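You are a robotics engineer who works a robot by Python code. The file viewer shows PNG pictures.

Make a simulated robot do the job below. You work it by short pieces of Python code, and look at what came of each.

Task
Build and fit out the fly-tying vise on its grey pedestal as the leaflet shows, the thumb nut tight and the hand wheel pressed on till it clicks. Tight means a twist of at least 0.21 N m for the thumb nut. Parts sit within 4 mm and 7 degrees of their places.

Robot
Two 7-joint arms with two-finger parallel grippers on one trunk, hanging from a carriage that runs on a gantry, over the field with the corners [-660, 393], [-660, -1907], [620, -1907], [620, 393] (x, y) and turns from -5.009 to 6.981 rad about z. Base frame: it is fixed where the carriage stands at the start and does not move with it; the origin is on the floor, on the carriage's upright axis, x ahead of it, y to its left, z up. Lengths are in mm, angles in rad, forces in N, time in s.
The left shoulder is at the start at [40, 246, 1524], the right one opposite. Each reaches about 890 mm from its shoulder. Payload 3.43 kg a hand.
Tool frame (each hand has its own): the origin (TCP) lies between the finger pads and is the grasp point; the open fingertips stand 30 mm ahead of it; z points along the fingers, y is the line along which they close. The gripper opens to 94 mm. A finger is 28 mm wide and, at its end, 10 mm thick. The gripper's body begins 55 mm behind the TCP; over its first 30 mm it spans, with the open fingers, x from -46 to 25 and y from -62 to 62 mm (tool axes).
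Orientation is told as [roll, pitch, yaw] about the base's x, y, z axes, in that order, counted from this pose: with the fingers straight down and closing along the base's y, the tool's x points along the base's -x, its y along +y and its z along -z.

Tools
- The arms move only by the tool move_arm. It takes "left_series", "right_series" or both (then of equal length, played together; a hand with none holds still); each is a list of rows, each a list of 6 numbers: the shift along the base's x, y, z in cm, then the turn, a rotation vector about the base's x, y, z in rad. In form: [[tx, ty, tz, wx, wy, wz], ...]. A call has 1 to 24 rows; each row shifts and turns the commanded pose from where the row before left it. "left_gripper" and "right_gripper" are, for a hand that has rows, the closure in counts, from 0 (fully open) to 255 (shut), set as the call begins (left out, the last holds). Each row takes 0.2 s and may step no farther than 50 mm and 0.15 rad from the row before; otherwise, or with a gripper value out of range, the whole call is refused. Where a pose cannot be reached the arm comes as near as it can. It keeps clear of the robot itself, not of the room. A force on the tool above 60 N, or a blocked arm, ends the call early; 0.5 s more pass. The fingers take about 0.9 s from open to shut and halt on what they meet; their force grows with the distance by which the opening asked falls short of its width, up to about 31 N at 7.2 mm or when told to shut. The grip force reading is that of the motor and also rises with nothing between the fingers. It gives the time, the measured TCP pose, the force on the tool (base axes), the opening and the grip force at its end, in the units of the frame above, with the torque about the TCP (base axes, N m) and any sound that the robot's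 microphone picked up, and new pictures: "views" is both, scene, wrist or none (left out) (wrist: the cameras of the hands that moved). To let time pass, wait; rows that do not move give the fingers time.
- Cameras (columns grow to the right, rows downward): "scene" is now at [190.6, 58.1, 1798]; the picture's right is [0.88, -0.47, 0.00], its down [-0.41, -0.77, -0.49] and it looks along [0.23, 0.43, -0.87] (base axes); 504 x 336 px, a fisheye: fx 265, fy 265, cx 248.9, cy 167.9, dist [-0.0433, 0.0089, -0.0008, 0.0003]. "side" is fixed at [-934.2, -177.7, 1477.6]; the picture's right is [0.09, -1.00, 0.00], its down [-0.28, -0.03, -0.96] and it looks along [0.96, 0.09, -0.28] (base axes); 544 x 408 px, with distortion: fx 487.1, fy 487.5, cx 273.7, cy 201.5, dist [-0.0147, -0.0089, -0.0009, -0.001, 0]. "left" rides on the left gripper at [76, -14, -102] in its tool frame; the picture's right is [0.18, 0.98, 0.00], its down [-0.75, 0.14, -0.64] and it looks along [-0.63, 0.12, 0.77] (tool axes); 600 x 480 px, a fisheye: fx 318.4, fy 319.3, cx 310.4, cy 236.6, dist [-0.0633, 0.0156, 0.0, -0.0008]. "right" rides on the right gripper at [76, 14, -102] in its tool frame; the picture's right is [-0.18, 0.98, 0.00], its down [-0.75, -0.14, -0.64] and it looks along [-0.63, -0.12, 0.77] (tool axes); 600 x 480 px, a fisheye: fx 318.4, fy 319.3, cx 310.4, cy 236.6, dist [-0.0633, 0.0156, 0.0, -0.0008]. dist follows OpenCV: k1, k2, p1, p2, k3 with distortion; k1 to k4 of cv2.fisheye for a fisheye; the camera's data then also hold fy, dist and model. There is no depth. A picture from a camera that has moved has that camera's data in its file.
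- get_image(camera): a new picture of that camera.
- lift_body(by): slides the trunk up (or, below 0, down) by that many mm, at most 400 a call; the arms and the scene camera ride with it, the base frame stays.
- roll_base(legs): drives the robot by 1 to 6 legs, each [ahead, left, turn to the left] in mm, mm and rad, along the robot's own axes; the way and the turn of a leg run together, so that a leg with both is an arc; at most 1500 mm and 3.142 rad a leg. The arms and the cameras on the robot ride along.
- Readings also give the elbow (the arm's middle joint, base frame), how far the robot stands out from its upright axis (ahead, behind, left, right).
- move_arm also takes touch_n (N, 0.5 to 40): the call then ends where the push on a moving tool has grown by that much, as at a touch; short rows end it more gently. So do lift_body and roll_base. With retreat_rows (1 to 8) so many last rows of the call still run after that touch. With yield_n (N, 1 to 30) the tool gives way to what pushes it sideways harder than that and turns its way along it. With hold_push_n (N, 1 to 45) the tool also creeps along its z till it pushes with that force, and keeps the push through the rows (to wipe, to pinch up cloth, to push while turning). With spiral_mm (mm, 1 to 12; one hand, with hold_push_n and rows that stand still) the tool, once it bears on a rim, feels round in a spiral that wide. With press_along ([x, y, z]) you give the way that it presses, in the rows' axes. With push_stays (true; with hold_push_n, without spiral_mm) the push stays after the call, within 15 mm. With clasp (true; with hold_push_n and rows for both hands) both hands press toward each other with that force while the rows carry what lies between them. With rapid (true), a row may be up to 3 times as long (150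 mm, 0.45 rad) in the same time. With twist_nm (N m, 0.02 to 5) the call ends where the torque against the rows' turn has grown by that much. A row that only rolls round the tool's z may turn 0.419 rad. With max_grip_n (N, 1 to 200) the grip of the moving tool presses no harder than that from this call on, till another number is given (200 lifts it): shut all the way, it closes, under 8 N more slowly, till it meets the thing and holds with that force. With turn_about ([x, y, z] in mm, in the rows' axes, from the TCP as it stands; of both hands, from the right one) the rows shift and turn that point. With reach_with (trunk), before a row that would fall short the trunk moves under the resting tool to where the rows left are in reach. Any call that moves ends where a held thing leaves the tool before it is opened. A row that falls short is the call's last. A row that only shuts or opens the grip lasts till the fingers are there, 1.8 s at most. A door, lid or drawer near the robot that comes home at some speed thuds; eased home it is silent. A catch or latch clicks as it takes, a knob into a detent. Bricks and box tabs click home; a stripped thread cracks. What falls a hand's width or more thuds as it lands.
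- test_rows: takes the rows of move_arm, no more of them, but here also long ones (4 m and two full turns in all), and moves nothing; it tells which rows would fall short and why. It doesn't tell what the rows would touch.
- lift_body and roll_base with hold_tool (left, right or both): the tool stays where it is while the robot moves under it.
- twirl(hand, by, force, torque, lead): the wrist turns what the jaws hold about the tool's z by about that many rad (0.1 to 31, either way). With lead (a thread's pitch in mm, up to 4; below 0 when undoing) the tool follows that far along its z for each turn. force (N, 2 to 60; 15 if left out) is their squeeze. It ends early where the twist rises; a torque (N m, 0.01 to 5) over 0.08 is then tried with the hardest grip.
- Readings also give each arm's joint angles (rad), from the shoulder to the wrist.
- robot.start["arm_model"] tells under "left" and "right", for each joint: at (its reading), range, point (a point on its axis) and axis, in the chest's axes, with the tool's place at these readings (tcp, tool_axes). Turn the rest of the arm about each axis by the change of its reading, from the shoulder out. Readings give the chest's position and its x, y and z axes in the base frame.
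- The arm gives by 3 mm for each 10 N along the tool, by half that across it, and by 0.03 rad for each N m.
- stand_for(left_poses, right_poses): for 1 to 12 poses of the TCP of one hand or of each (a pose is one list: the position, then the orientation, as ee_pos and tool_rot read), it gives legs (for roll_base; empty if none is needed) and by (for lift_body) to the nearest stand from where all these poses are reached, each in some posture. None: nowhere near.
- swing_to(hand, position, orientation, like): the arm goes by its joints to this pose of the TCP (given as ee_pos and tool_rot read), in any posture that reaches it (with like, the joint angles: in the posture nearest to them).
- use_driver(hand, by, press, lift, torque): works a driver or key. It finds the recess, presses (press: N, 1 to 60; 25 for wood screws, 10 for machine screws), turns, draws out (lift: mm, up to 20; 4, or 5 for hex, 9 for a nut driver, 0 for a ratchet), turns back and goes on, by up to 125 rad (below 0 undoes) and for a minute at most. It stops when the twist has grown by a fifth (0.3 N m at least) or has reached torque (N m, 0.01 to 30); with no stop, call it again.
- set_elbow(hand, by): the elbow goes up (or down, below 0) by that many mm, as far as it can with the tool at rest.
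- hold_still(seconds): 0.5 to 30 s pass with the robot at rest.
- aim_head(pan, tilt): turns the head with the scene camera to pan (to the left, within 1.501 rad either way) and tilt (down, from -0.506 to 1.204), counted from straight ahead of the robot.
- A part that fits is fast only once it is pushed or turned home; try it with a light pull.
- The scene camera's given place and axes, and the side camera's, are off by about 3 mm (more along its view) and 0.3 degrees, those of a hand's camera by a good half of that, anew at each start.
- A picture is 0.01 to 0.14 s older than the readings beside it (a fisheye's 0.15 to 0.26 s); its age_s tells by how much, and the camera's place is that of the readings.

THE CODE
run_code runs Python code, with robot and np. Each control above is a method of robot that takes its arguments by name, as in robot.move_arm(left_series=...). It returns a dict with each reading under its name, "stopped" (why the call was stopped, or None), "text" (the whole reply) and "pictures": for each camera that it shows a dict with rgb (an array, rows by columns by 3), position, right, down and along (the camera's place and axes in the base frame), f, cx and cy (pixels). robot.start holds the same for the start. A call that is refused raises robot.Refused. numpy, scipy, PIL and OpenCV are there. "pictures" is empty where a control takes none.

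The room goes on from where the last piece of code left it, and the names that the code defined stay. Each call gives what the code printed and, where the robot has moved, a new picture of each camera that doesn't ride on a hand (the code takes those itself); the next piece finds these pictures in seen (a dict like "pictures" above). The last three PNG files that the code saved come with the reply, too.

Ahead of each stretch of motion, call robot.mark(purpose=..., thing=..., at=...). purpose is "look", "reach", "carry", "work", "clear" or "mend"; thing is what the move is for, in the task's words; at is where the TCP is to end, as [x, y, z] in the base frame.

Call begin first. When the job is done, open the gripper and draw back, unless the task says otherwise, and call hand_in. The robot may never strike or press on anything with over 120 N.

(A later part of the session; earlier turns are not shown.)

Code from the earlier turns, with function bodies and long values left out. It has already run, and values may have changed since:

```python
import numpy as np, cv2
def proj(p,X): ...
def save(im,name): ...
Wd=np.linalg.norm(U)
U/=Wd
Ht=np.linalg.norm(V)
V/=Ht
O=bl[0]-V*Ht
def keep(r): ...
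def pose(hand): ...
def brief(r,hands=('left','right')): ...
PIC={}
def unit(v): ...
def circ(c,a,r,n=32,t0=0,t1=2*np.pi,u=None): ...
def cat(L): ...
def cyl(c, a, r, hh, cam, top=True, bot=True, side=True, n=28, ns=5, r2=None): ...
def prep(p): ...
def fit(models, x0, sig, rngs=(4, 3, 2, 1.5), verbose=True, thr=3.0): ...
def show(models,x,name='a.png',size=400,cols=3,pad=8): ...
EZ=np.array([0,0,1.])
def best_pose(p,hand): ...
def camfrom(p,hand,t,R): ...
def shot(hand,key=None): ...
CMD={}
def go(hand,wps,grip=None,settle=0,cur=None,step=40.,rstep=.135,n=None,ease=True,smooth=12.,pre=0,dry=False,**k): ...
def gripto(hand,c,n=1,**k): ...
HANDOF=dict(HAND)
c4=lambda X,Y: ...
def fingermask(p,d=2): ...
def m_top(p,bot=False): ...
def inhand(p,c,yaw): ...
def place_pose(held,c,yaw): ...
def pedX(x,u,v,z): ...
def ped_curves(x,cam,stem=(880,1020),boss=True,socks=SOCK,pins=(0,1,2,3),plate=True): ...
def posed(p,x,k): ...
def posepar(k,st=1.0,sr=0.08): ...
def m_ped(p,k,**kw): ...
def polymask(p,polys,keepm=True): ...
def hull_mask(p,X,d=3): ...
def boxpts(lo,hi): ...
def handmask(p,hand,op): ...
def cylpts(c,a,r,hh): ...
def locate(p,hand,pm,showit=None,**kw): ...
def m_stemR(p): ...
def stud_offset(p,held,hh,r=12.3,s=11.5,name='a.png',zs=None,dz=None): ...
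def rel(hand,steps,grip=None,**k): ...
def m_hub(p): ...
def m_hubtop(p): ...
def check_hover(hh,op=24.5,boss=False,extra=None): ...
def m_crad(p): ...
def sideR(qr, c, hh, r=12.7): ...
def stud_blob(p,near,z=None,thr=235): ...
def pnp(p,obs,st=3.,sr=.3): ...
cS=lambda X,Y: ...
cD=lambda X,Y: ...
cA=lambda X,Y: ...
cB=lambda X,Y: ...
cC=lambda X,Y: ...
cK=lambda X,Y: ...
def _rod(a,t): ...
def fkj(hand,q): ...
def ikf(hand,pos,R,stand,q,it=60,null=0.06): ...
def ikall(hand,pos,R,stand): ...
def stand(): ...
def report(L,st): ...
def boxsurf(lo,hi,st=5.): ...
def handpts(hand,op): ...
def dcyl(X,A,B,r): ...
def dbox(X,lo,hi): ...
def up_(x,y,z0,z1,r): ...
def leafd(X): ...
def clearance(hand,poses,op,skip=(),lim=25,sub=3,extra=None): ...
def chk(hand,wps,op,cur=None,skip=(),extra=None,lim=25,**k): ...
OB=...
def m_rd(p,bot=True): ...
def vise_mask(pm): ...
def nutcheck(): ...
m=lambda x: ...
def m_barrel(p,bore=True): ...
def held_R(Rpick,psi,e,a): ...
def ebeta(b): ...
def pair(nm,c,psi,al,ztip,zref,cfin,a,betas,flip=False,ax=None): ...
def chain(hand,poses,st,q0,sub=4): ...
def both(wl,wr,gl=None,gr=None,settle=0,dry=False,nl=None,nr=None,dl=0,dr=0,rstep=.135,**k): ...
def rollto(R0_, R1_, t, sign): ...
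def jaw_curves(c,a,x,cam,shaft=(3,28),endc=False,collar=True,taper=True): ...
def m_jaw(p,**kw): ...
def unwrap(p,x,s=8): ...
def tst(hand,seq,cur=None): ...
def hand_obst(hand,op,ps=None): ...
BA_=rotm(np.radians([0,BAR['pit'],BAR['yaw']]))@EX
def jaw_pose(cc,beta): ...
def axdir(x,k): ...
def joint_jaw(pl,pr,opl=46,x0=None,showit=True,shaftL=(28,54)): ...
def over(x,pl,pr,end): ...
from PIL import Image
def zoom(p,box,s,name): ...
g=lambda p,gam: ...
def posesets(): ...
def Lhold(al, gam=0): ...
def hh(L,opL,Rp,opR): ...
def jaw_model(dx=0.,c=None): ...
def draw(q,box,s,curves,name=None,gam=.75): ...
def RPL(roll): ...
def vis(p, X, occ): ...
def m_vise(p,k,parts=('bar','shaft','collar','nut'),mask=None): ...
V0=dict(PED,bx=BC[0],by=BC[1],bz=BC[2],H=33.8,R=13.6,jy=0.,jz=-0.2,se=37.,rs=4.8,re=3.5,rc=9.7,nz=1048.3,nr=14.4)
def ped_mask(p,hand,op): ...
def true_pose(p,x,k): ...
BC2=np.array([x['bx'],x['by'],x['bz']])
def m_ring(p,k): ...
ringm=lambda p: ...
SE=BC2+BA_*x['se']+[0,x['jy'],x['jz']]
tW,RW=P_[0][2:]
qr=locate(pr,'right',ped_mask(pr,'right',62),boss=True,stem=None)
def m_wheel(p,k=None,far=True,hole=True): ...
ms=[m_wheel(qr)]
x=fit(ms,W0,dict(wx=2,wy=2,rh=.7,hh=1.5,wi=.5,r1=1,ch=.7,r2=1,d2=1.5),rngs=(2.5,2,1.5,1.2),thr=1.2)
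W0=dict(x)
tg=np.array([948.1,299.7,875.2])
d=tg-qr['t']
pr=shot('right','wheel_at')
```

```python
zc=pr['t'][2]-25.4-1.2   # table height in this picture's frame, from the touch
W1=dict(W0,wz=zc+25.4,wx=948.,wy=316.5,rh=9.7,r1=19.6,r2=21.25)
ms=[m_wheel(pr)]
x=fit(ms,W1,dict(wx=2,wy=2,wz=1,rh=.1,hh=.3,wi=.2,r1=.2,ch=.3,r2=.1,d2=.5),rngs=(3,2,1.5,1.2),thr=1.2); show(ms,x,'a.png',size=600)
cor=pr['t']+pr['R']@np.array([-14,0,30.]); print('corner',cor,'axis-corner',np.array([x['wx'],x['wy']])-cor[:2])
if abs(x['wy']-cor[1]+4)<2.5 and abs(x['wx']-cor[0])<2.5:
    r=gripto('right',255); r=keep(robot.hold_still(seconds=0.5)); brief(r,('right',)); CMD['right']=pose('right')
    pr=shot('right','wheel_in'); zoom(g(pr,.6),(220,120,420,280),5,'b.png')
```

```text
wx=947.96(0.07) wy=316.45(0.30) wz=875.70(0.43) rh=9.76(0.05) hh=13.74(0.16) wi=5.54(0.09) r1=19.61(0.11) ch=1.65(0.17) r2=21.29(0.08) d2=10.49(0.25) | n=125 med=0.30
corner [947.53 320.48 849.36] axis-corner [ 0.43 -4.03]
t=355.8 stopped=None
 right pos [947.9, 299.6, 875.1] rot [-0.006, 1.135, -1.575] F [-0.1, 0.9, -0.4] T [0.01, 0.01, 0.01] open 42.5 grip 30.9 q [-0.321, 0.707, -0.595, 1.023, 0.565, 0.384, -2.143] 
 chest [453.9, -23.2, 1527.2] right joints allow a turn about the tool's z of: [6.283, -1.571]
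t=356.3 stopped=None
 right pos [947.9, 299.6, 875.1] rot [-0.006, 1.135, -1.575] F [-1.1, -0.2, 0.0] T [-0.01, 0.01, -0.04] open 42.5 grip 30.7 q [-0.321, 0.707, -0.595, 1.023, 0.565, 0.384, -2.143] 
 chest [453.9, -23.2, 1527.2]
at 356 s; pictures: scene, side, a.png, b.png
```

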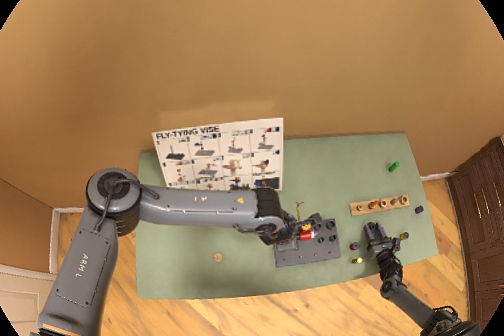

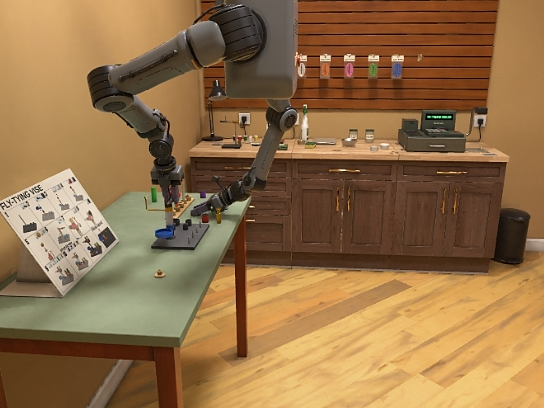

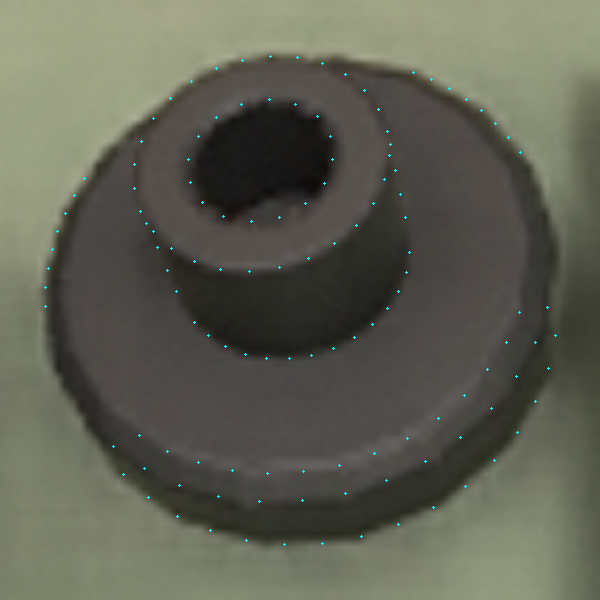

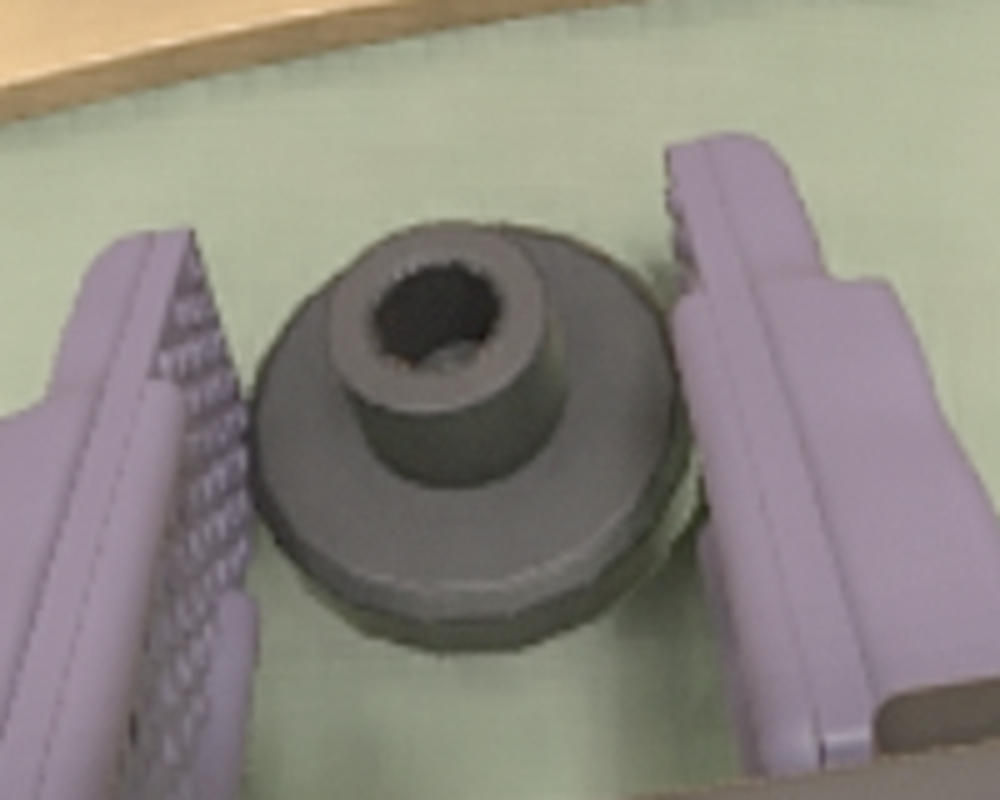

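```python
W1=dict(x); pm=fingermask(dict(pr),1); ms=[m_wheel(pm)]
x=fit(ms,dict(W1,wz=pr['t'][2]+0.9),dict(wx=2,wy=2,wz=.4,t1=.7,t2=.7),rngs=(3,2,1.5,1.2),thr=1.2)
WC=pr['R'].T@(np.array([x['wx'],x['wy'],x['wz']])-pr['t']); WA=pr['R'].T@EZ; print(WC,WA)
def wheel_pose(c,be):
    e0=unit(np.array([0,0,1.])-WA*WA[2]); F0=np.array([e0,np.cross(WA,e0),WA]).T
    a=-BA_; e=ebeta(be); e=unit(e-a*(a@e)); R=np.array([e,np.cross(a,e),a]).T@F0.T
    return np.array(c)-R@WC,R
tH,RF=wheel_pose(SE+BA_*9,8); print(tH,RF[:,2])
WPTS=np.vstack([circ(WC,WA,9.8,12)[0],circ(WC-WA*14,WA,21.3,20)[0],circ(WC-WA*27,WA,21.3,20)[0]])
t0_,R0r=CMD['right']; OB.pop('wheel',None)
wr=[(t0_+[0,-3,22],R0r,20)]+[(np.array(p_,float),rollto(R0r,RF,t,1)) for t,p_ in [(.1,[935,290,965]),(.25,[900,280,1015]),(.45,[850,275,1040]),(.65,[800,275,1040]),(.85,[750,280,1030]),(1,tH+[14,-1,1])]]+[(tH,RF,10)]
chk('right',wr,42.5,extra=WPTS,lim=45,skip=('table',),rstep=.142)
rows=go('right',wr,dry=True,rstep=.142); print(len(rows),max(np.linalg.norm(r_[3:]) for r_ in rows))
print(tst('right',[w[:2] for w in wr]+[(tH-BA_*24,RF)]))
print(hh(pose('left'),19,(tH-BA_*24,RF),52))
```

```text
t1=0.23(0.22) t2=0.01(0.22) wx=947.81(0.06) wy=316.74(0.12) wz=875.40(0.19) | n=122 med=0.30
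[ 8.06  0.08 15.36] [ 0.91 -0.   -0.42]
[ 686.59  289.27 1018.51] [ 0.43  0.9  -0.12]
clearance {'red': (33.4, 'body', 0.0), 'brass': (37.9, 'body', 1.7), 'white': (33.0, 'body', 0.0), 'rack': (38.0, 'held', 0.0), 'jaws': (9.5, 'held', 38.0), 'ringon': (15.5, 'finger', 38.0), 'lefthand': (27.5, 'cam', 38.0), 'head': (19.0, 'finger', 38.0), 'tnut': (30.0, 'finger', 38.0), 'stack': (34.7, 'finger', 38.0), 'stem': (41.9, 'finger', 38.0)}
right 24 rows: every row is in reach
38 0.13951328101559443
every row is in reach
[(np.float64(25.1), 'body', 'cam'), (np.float64(29.3), 'body', 'body')]
at 356 s; pictures: scene, side
```

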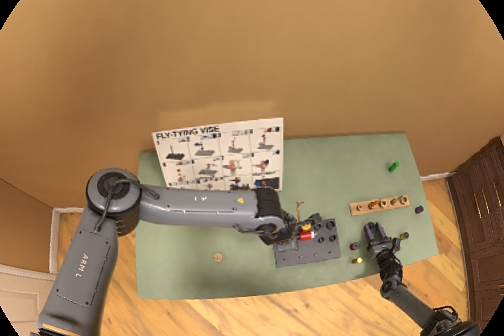

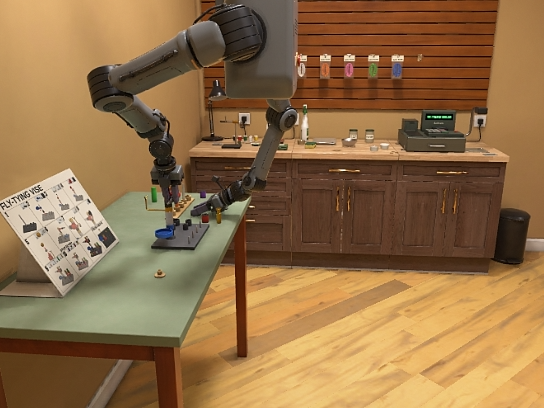

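```python
robot.mark(purpose='carry',thing='hand wheel',at=[float(a) for a in tH.round(1)])
r=go('right',wr,rstep=.142,settle=2); brief(r,('left',))
pl=shot('left','wheel_hovL'); pr=shot('right','wheel_hov')
zoom(g(pl,.7),(240,0,420,160),5,'l.png'); Image.fromarray(g(pr,.7)['rgb']).resize((1200,960),Image.LANCZOS).save('r.png')
```

```text
t=365.3 stopped=None
 right pos [686.3, 290.8, 1019.8] rot [1.444, -0.063, -0.442] F [-0.8, 0.2, -0.9] T [-0.03, 0.02, 0.0] open 42.0 grip 31.1 q [-0.656, -0.133, -0.267, 1.682, 0.675, 0.435, 1.597] 
 chest [454.4, -23.4, 1527.2] right joints allow a turn about the tool's z of: [0.175, -4.887]
 read-cmd [-0.29  1.53  1.29] [-0.18 -0.14 -0.23]
t=365.3 stopped=None
 left pos [596.1, 307.4, 1035.0] rot [-0.003, 0.35, 3.141] F [0.2, 0.0, 0.5] T [0.01, -0.01, -0.02] open 18.8 grip 31.2 q [1.227, -0.024, -1.981, 1.527, -0.787, -0.3, -1.709] 
 chest [454.4, -23.4, 1527.2] right joints allow a turn about the tool's z of: [0.175, -4.887]
at 365 s; pictures: scene, side, l.png, r.png
```

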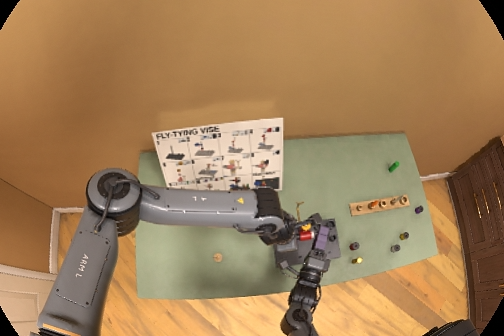

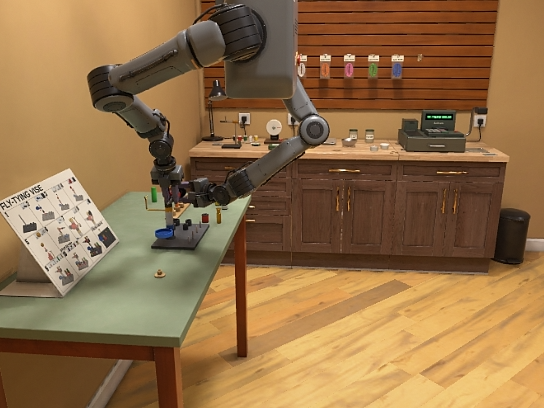

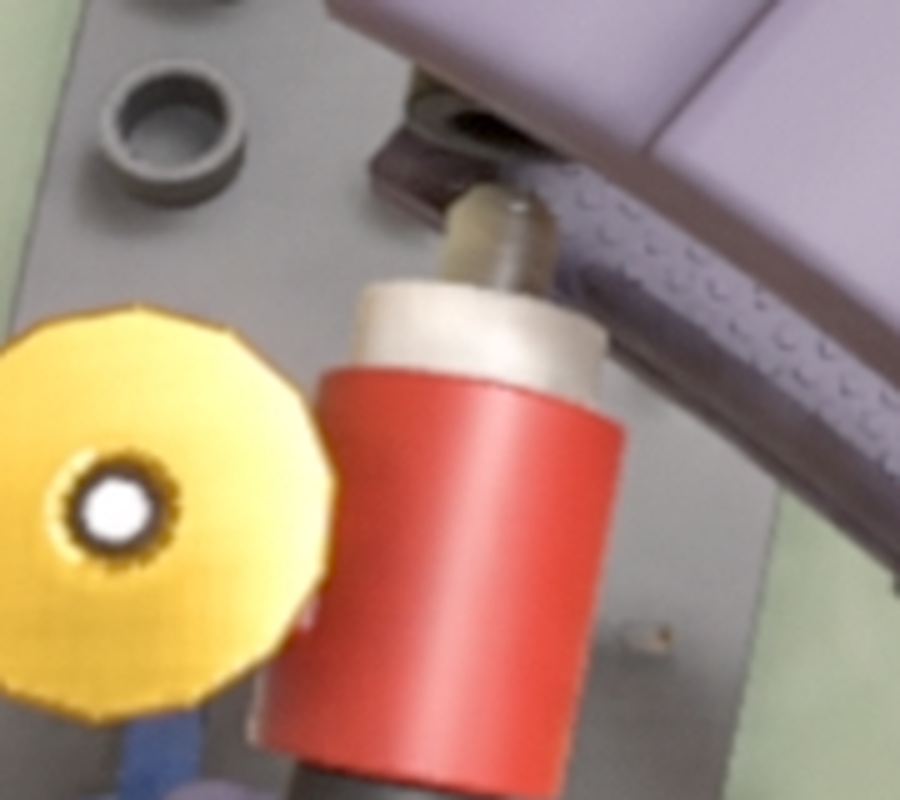

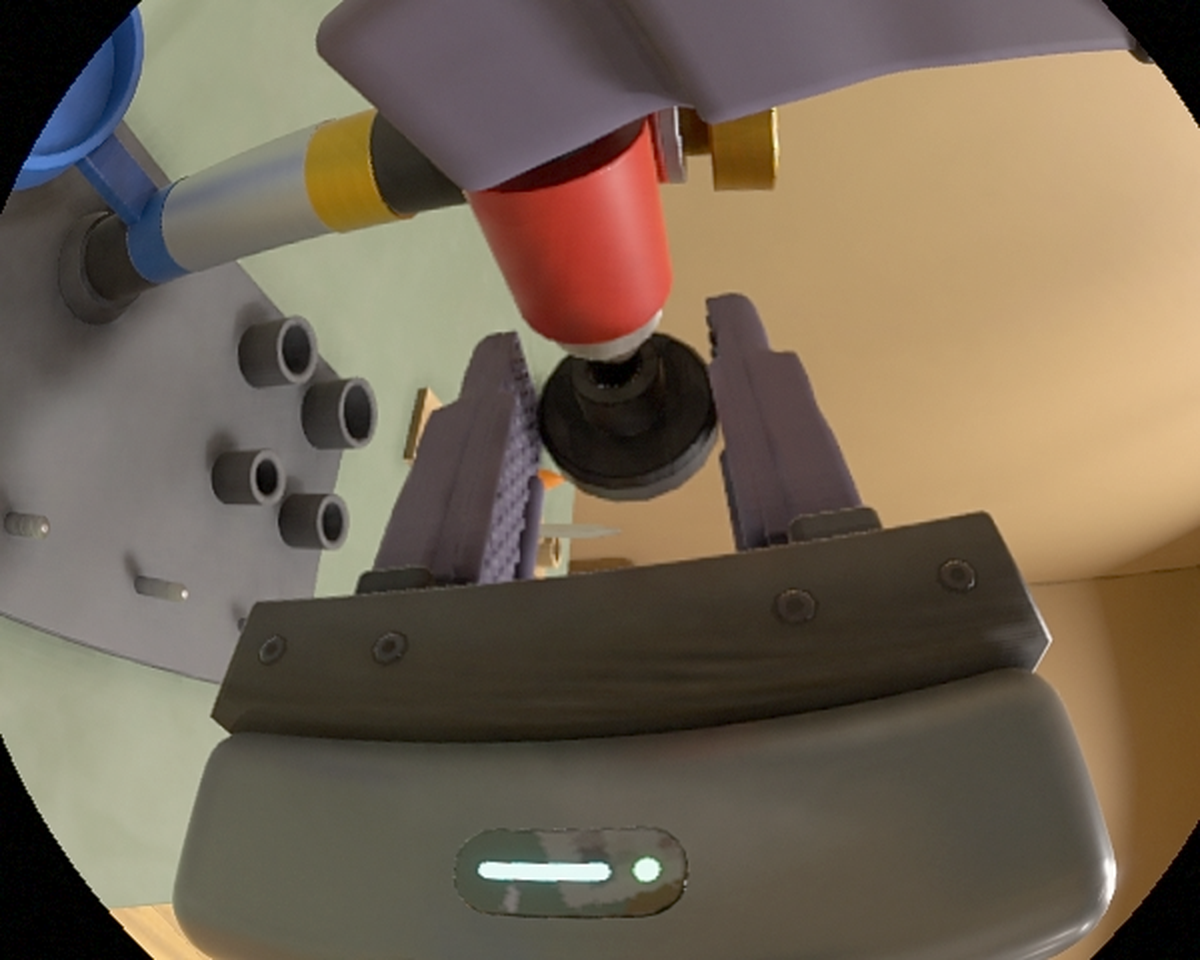

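```python
def gam(p,gm):
    q=dict(p); q['rgb']=(255*(p['rgb']/255.)**gm).astype(np.uint8); q.pop('lin',None); prep(q); return q
def m_hubface(p,k):
    def f(x):
        q=posed(p,x,k); a=unit(x['A']+x['E1']*x['t1']/57.3+x['E2']*x['t2']/57.3); c=np.array([x['wx'],x['wy'],x['wz']])
        return (q,*cat([circ(c,a,x['rh'],40),circ(c,a,x['wi'],20)]))
    return f
def m_ringon(p,k):
    def f(x):
        q=posed(p,x,k); c=np.array([x['bx'],x['by'],x['bz']+x['jz']])+BA_*x['rr']; d=p['position']-c; u=unit(d-BA_*(BA_@d))
        return (q,*circ(c,BA_,10.95,16,-1.1,1.1,u=u))
    return f
def wheel_meas(pl,pr,showit=True,lmask=None):
    a,b=posepar('E',1.2,.08); c,d=posepar('F',1.5,.08)
    w=pr['t']+pr['R']@WC+[0,0,-1.5]; WW=dict(W1,A=-BA_,E1=np.array([0,1.,0]),E2=EZ,t1=0.,t2=0.,wx=w[0],wy=w[1],wz=w[2])
    pl2=fingermask(gam(pl,.7),1) if lmask is None else lmask(gam(pl,.7))
    pl3=hull_mask(pl2,cylpts(SE,BA_,5,12),1)
    pr2=handmask(gam(pr,.55),'right',42.5); lt,lR=pose('left')
    pr2=hull_mask(pr2,lt+boxpts([-14,9,-40],[14,24,30.5])@lR.T,2)
    pr3=hull_mask(fingermask(gam(pr,.55),1),cylpts(BC2+BA_*25,BA_,11,8),1); pr3=hull_mask(pr3,cylpts(SE,BA_,5,12),1)
    ms=[m_vise(handmask(pl,'left',19),'E',parts=('bar','shaft','nut')),m_hubface(pl3,'E'),m_vise(pr2,'F',parts=('bar',)),m_ped(vise_mask(pr2),'F',boss=False,stem=None),m_ringon(pr2,'F'),m_wheel(pr3,'F',far=False)]
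    x=fit(ms,{**V0,**WW,**a,**c,'rr':24.9,'jy':.15,'jz':-.2,'se':36.7,'Ez':-1.5,'Ey':-.6,'Fz':-1.5},{**b,**d,'wx':1.5,'wy':1.5,'wz':1.5,'t1':.5,'t2':.5,'rr':.4,'se':.3},rngs=(3,2.5,2,1.5),thr=1.5)
    if showit: show(ms,x,'a.png',size=450,cols=3)
    S=BC2+BA_*x['se']+[0,x['jy'],x['jz']]; w=np.array([x['wx'],x['wy'],x['wz']]); qr=true_pose(pr,x,'F')
    lat=lambda w:(w-S)-BA_*(BA_@(w-S))
    print('gap',BA_@(w-S),'lateral',lat(w),'| by hand model',BA_@(qr['t']+qr['R']@WC-S),lat(qr['t']+qr['R']@WC),'axis',qr['R']@WA, -BA_)
    return x,w,S,qr
x,w,S_,qr=wheel_meas(pl,pr,lmask=lambda p:polymask(p,[[(290,0),(370,50),(420,50),(420,0)]],False))
```

```text
se=36.95(0.17) t1=0.34(0.31) t2=0.80(0.31) wx=685.00(0.14) wy=307.38(0.11) wz=1015.15(0.08) Ex=-0.68(0.16) Ey=0.23(0.16) Ez=-0.27(0.16) Ea=-0.00(0.07) Eb=-0.05(0.07) Ec=-0.06(0.06) Fx=0.54(0.20) Fy=0.31(0.16) Fz=-1.80(0.08) Fa=-0.15(0.04) Fb=0.06(0.04) Fc=-0.22(0.04) rr=25.33(0.11) | n=467 med=0.35
gap 7.81054754396224 lateral [ 0.01  0.95 -1.08] | by hand model 7.833093248837028 [ 0.01  0.87 -1.47] axis [-1.    0.01 -0.01] [-1.    0.01 -0.  ]
at 365 s; pictures: a.png
```

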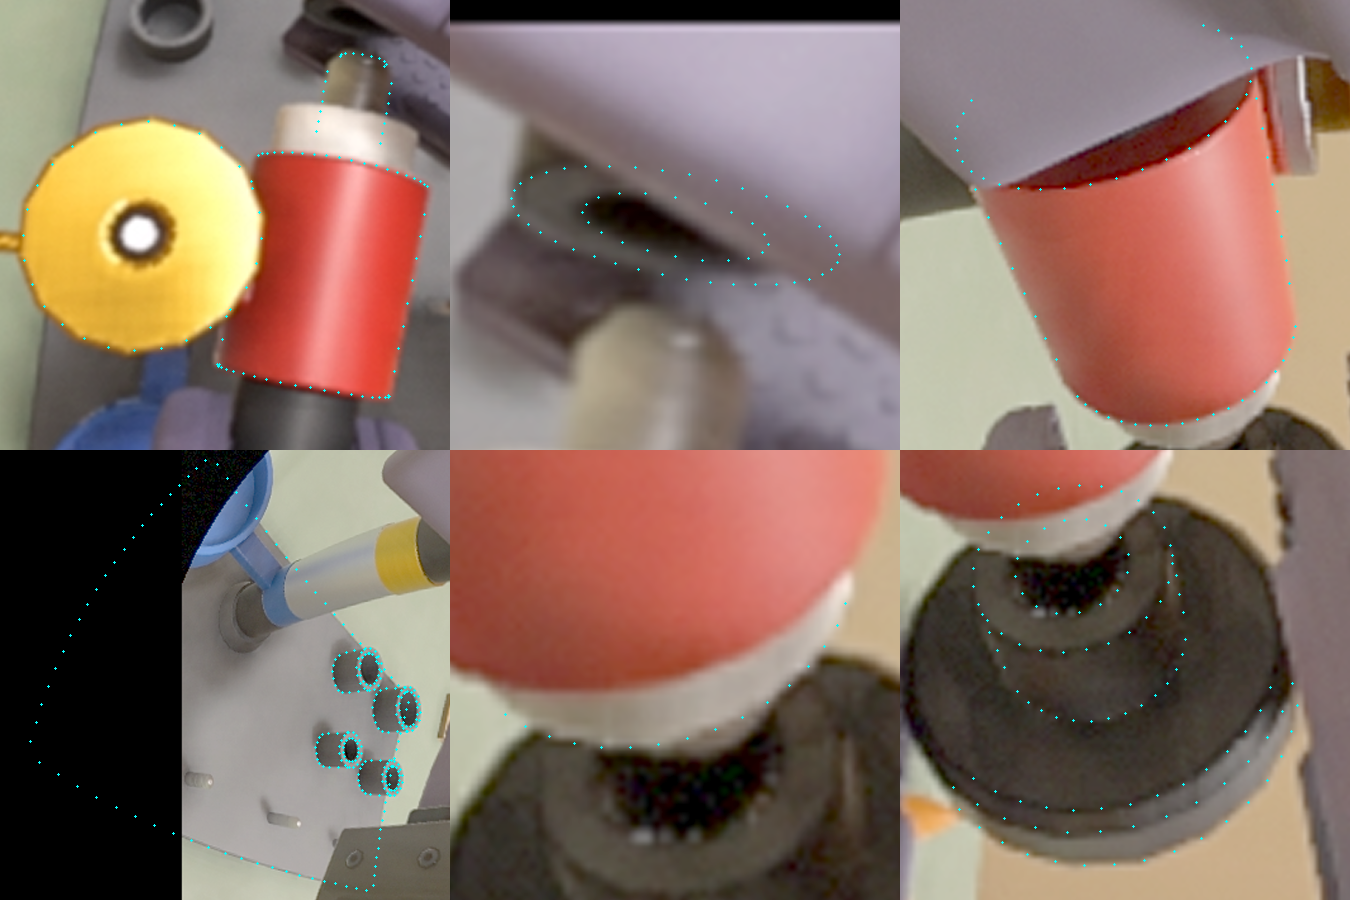

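```python
x0R=pose('right')[0].copy(); x0L=pose('left')[0].copy()
r=rel('right',[tuple(-BA_*3+[0,-0.9,1.2])]+[tuple(-BA_*2)]*9,touch_n=5); brief(r,('left',))
print('moved',pose('right')[0]-x0R,pose('left')[0]-x0L)
pl=shot('left','wheel_1L'); pr=shot('right','wheel_1')
zoom(g(pl,.7),(240,0,420,200),5,'l.png'); zoom(g(pr,.6),(220,60,400,270),5,'r.png')
```

```text
t=367.8 stopped=None
 right pos [664.8, 289.1, 1020.4] rot [1.443, -0.069, -0.443] F [2.1, -0.7, -2.0] T [-0.06, -0.13, 0.04] open 42.0 grip 31.0 q [-0.635, -0.115, -0.356, 1.663, 0.778, 0.429, 1.609] 
 chest [454.0, -21.5, 1526.3] right joints allow a turn about the tool's z of: [0.175, -4.887] heard: snap
t=367.8 stopped=None
 left pos [595.9, 307.2, 1036.7] rot [-0.002, 0.348, 3.136] F [-1.6, -1.1, 0.8] T [-0.01, 0.1, -0.1] open 18.7 grip 30.7 q [1.229, -0.024, -1.981, 1.529, -0.792, -0.298, -1.709] 
 chest [454.0, -21.5, 1526.3] right joints allow a turn about the tool's z of: [0.175, -4.887] heard: snap
moved [-21.5  -1.7   0.6] [-0.2 -0.2  1.7]
at 368 s; pictures: scene, side, l.png, r.png
```

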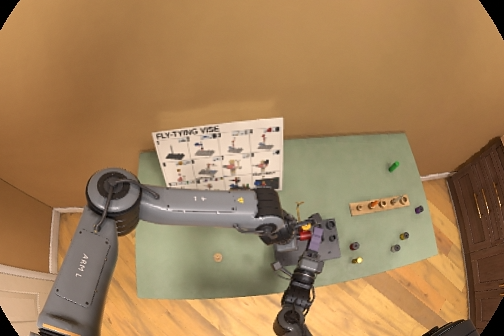

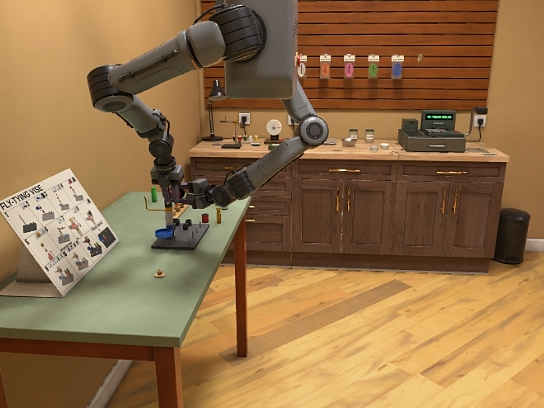

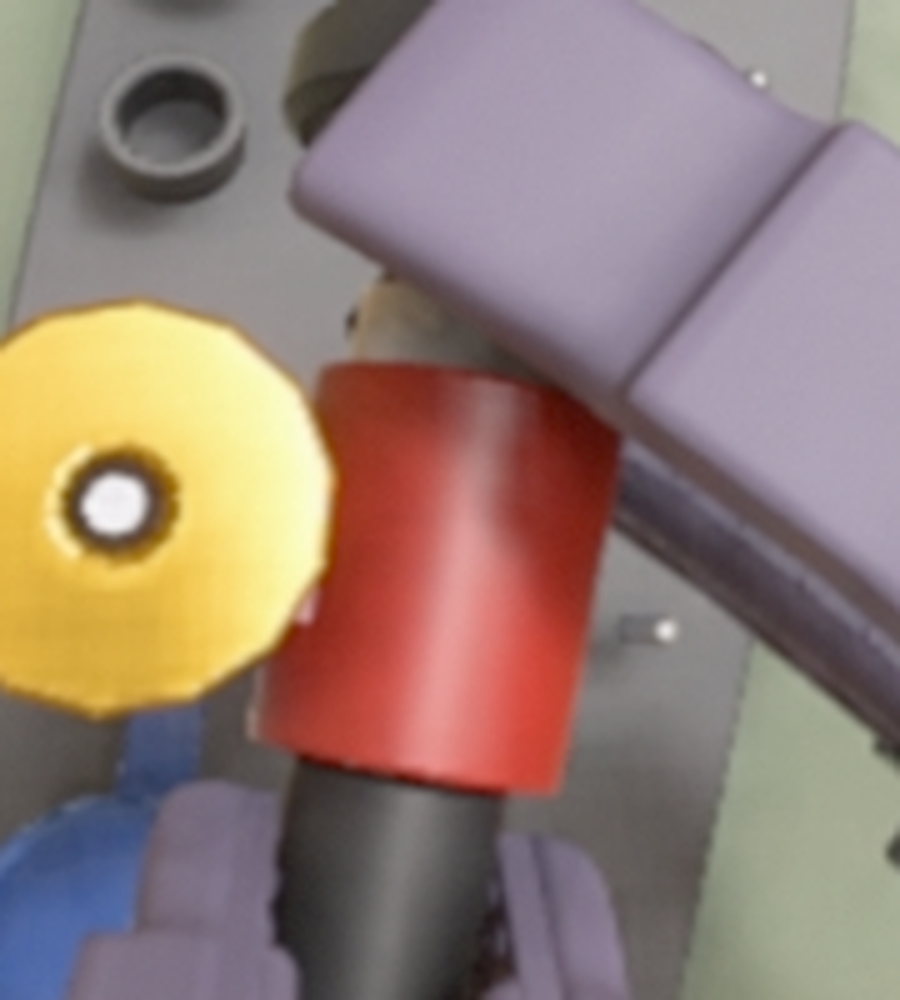

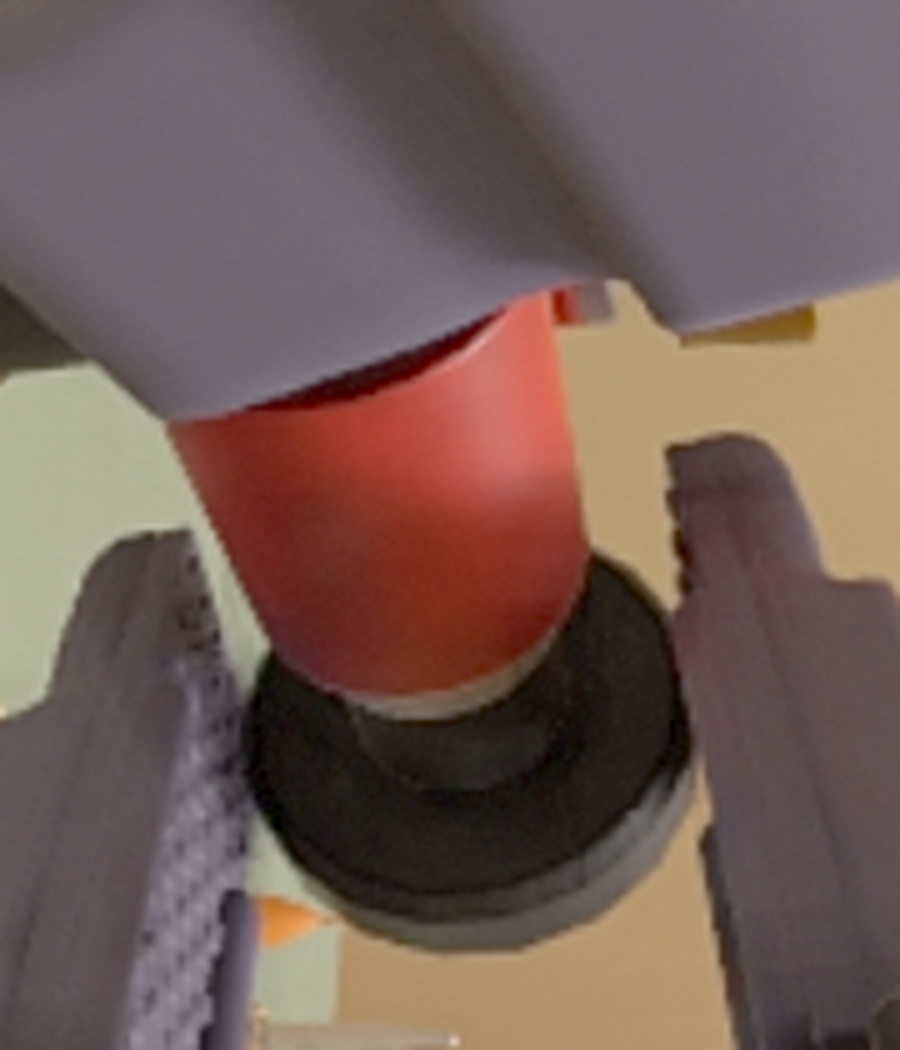

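```python
robot.mark(purpose='work',thing='hand wheel',at=[667,289,1020.4])
x1R=pose('right')[0].copy(); x1L=pose('left')[0].copy()
r=rel('right',[tuple(BA_*0.8)]*6,touch_n=6); brief(r,('left',))
print('moved',pose('right')[0]-x1R,pose('left')[0]-x1L)
r=keep(robot.hold_still(seconds=0.5)); brief(r)
pl=shot('left','wheel_2L'); pr=shot('right','wheel_2')
zoom(g(pl,.7),(240,0,420,200),5,'l.png'); zoom(g(pr,.6),(220,60,400,270),5,'r.png')
```

```text
t=369.8 stopped=stopped in row 6 (right hand): the force on the tool changed by as much as was asked; the commanded pose now lies on the row's line, as far along as the tool got
 right pos [666.2, 289.7, 1019.9] rot [1.444, -0.063, -0.439] F [0.0, -1.2, 0.0] T [-0.05, 0.01, 0.1] open 42.0 grip 30.6 q [-0.637, -0.112, -0.353, 1.663, 0.771, 0.428, 1.614] 
 chest [454.0, -21.5, 1526.3] right joints allow a turn about the tool's z of: [0.175, -4.887] stopped in row 6 (right hand): the force on the tool changed by as much as was asked; the commanded pose now lies on the row's line, as far along as the tool got
t=369.8 stopped=stopped in row 6 (right hand): the force on the tool changed by as much as was asked; the commanded pose now lies on the row's line, as far along as the tool got
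 left pos [595.8, 306.4, 1035.8] rot [-0.002, 0.348, 3.139] F [1.6, 0.5, -0.1] T [0.08, 0.02, -0.1] open 18.7 grip 31.1 q [1.229, -0.026, -1.981, 1.529, -0.791, -0.3, -1.709] 
 chest [454.0, -21.5, 1526.3] right joints allow a turn about the tool's z of: [0.175, -4.887] stopped in row 6 (right hand): the force on the tool changed by as much as was asked; the commanded pose now lies on the row's line, as far along as the tool got
moved [ 1.4  0.6 -0.5] [-0.1 -0.8 -0.9]
t=370.3 stopped=None
 left pos [595.8, 306.4, 1035.8] rot [-0.002, 0.348, 3.139] F [1.0, -0.2, -0.2] T [0.08, 0.03, -0.07] open 18.7 grip 30.4 q [1.229, -0.026, -1.981, 1.527, -0.791, -0.3, -1.709]
 right pos [666.2, 289.7, 1019.9] rot [1.444, -0.063, -0.439] F [0.2, -0.7, 0.7] T [-0.03, -0.02, 0.13] open 42.0 grip 30.3 q [-0.637, -0.112, -0.353, 1.663, 0.771, 0.428, 1.614] 
 chest [453.9, -21.5, 1526.3]
at 370 s; pictures: scene, side, l.png, r.png
```

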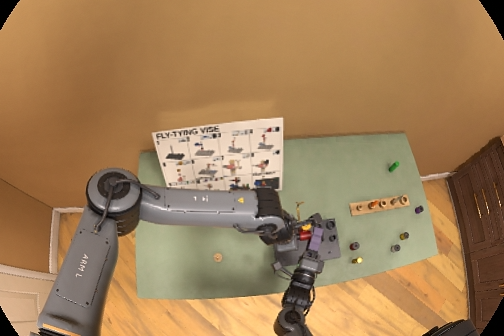

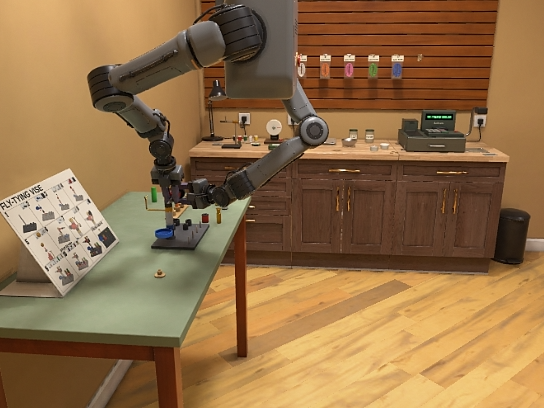

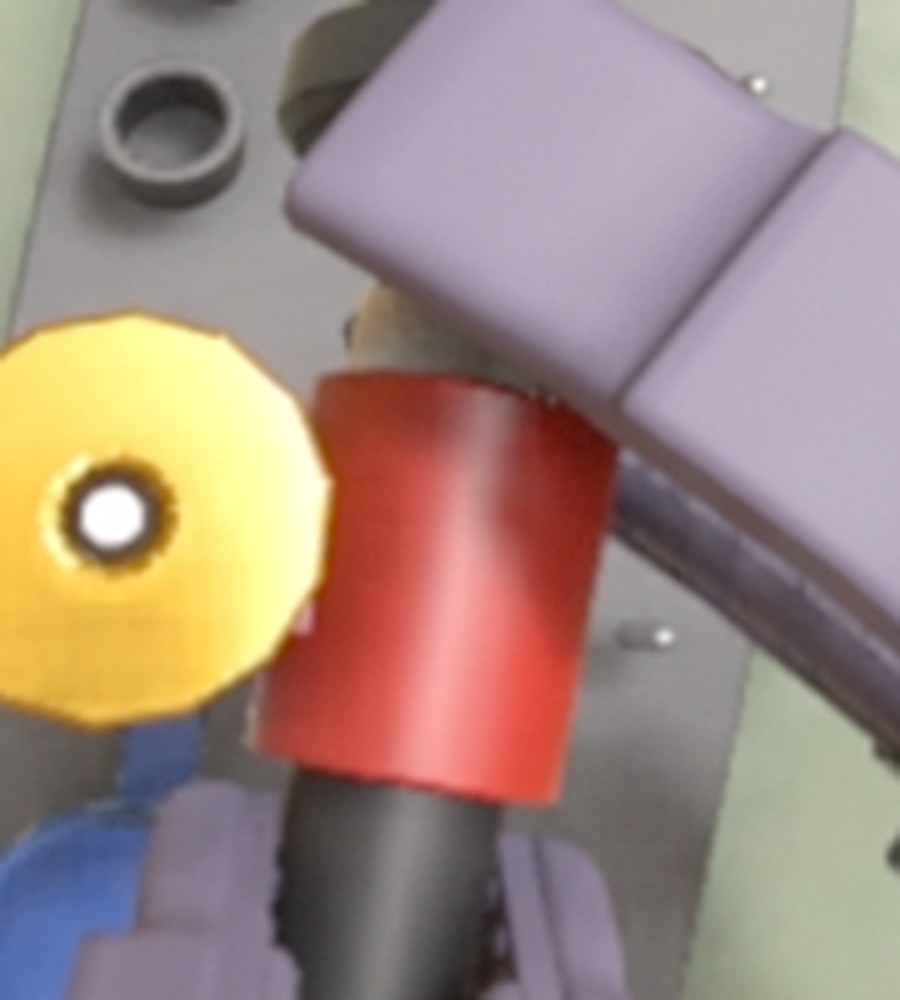

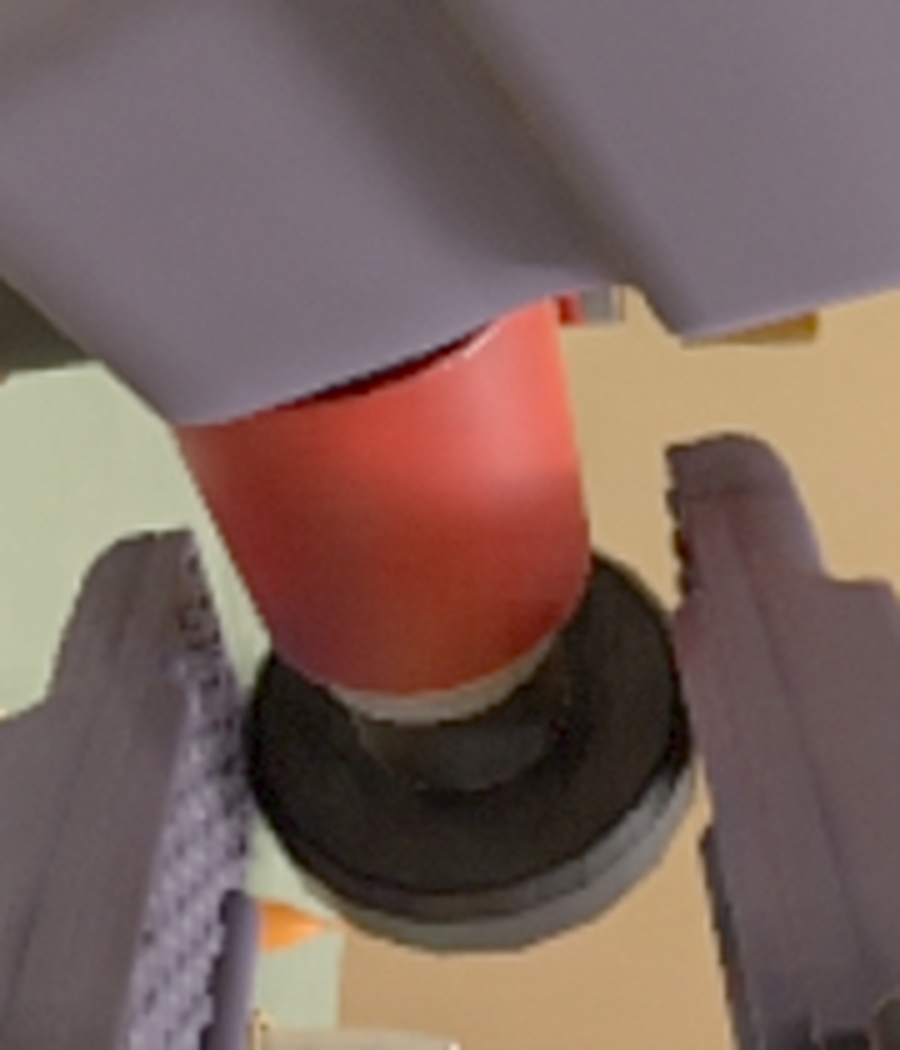

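```python
def leaf_view(p,u0,u1,v0,v1,s):
    uu,vv=np.meshgrid(np.arange(u0,u1,1/s),np.arange(v1,v0,-1/s)); X=O+uu[...,None]*U+vv[...,None]*V
    uv=proj(p,X.reshape(-1,3)).reshape(*uu.shape,2).astype(np.float32)
    return cv2.remap(p['rgb'],uv[...,0],uv[...,1],cv2.INTER_CUBIC)
print(Wd,Ht,V)
ims=[]
for k in ('leafR','leafL','leafL2'):
    p=PIC[k]; ims.append(leaf_view(p,0,Wd,0,Ht*.36,3.6))
save(np.vstack(ims),'a.png')
```

```text
418.75174863321905 303.2630356103458 [ 0.01 -0.49 -0.87]
at 370 s; pictures: a.png
```

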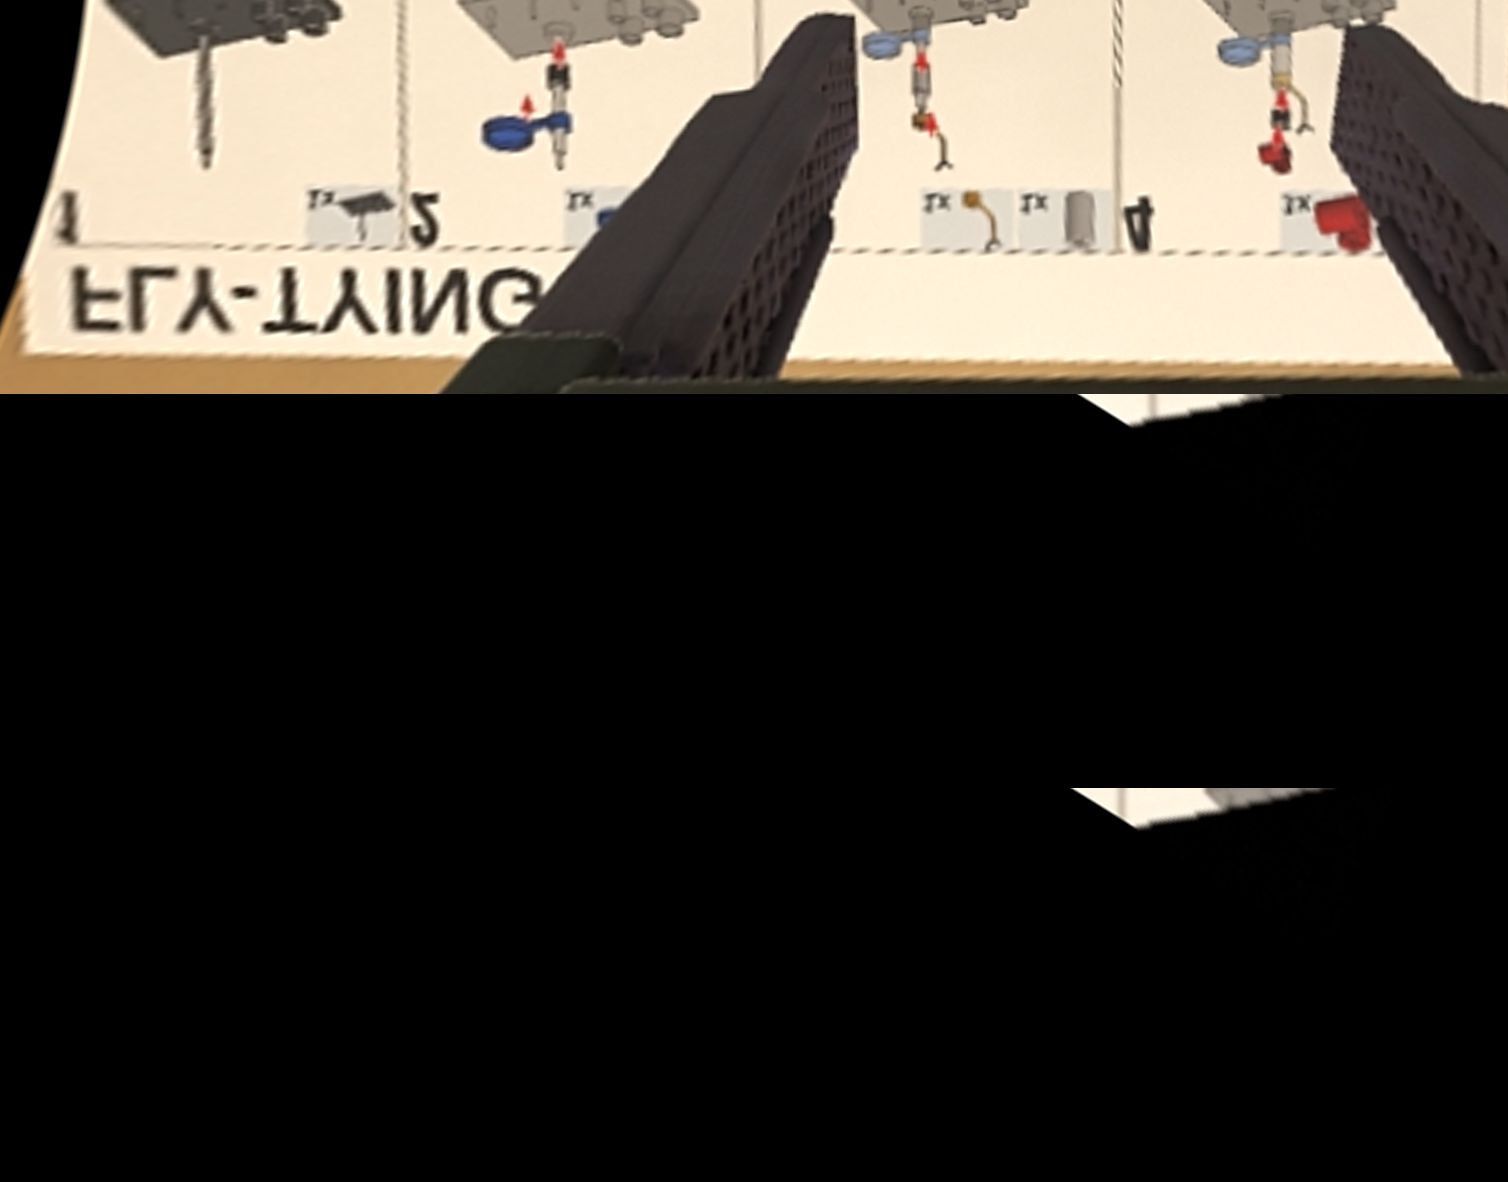

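```python
def leaf_view(p,u0,u1,v0,v1,s):
    uu,vv=np.meshgrid(np.arange(u0,u1,1/s),np.arange(v0,v1,1/s)); X=O+uu[...,None]*U+vv[...,None]*V
    uv=proj(p,X.reshape(-1,3)).reshape(*uu.shape,2).astype(np.float32)
    return cv2.remap(p['rgb'],uv[...,0],uv[...,1],cv2.INTER_CUBIC)
save(np.vstack([leaf_view(PIC[k],0,215,Ht*.66,Ht+3,6.5) for k in ('leafR','leafL2')]),'a.png')
save(np.vstack([leaf_view(PIC[k],205,420,Ht*.66,Ht+3,6.5) for k in ('leafR','leafL2')]),'b.png')
```

```text
at 370 s; pictures: a.png, b.png
```

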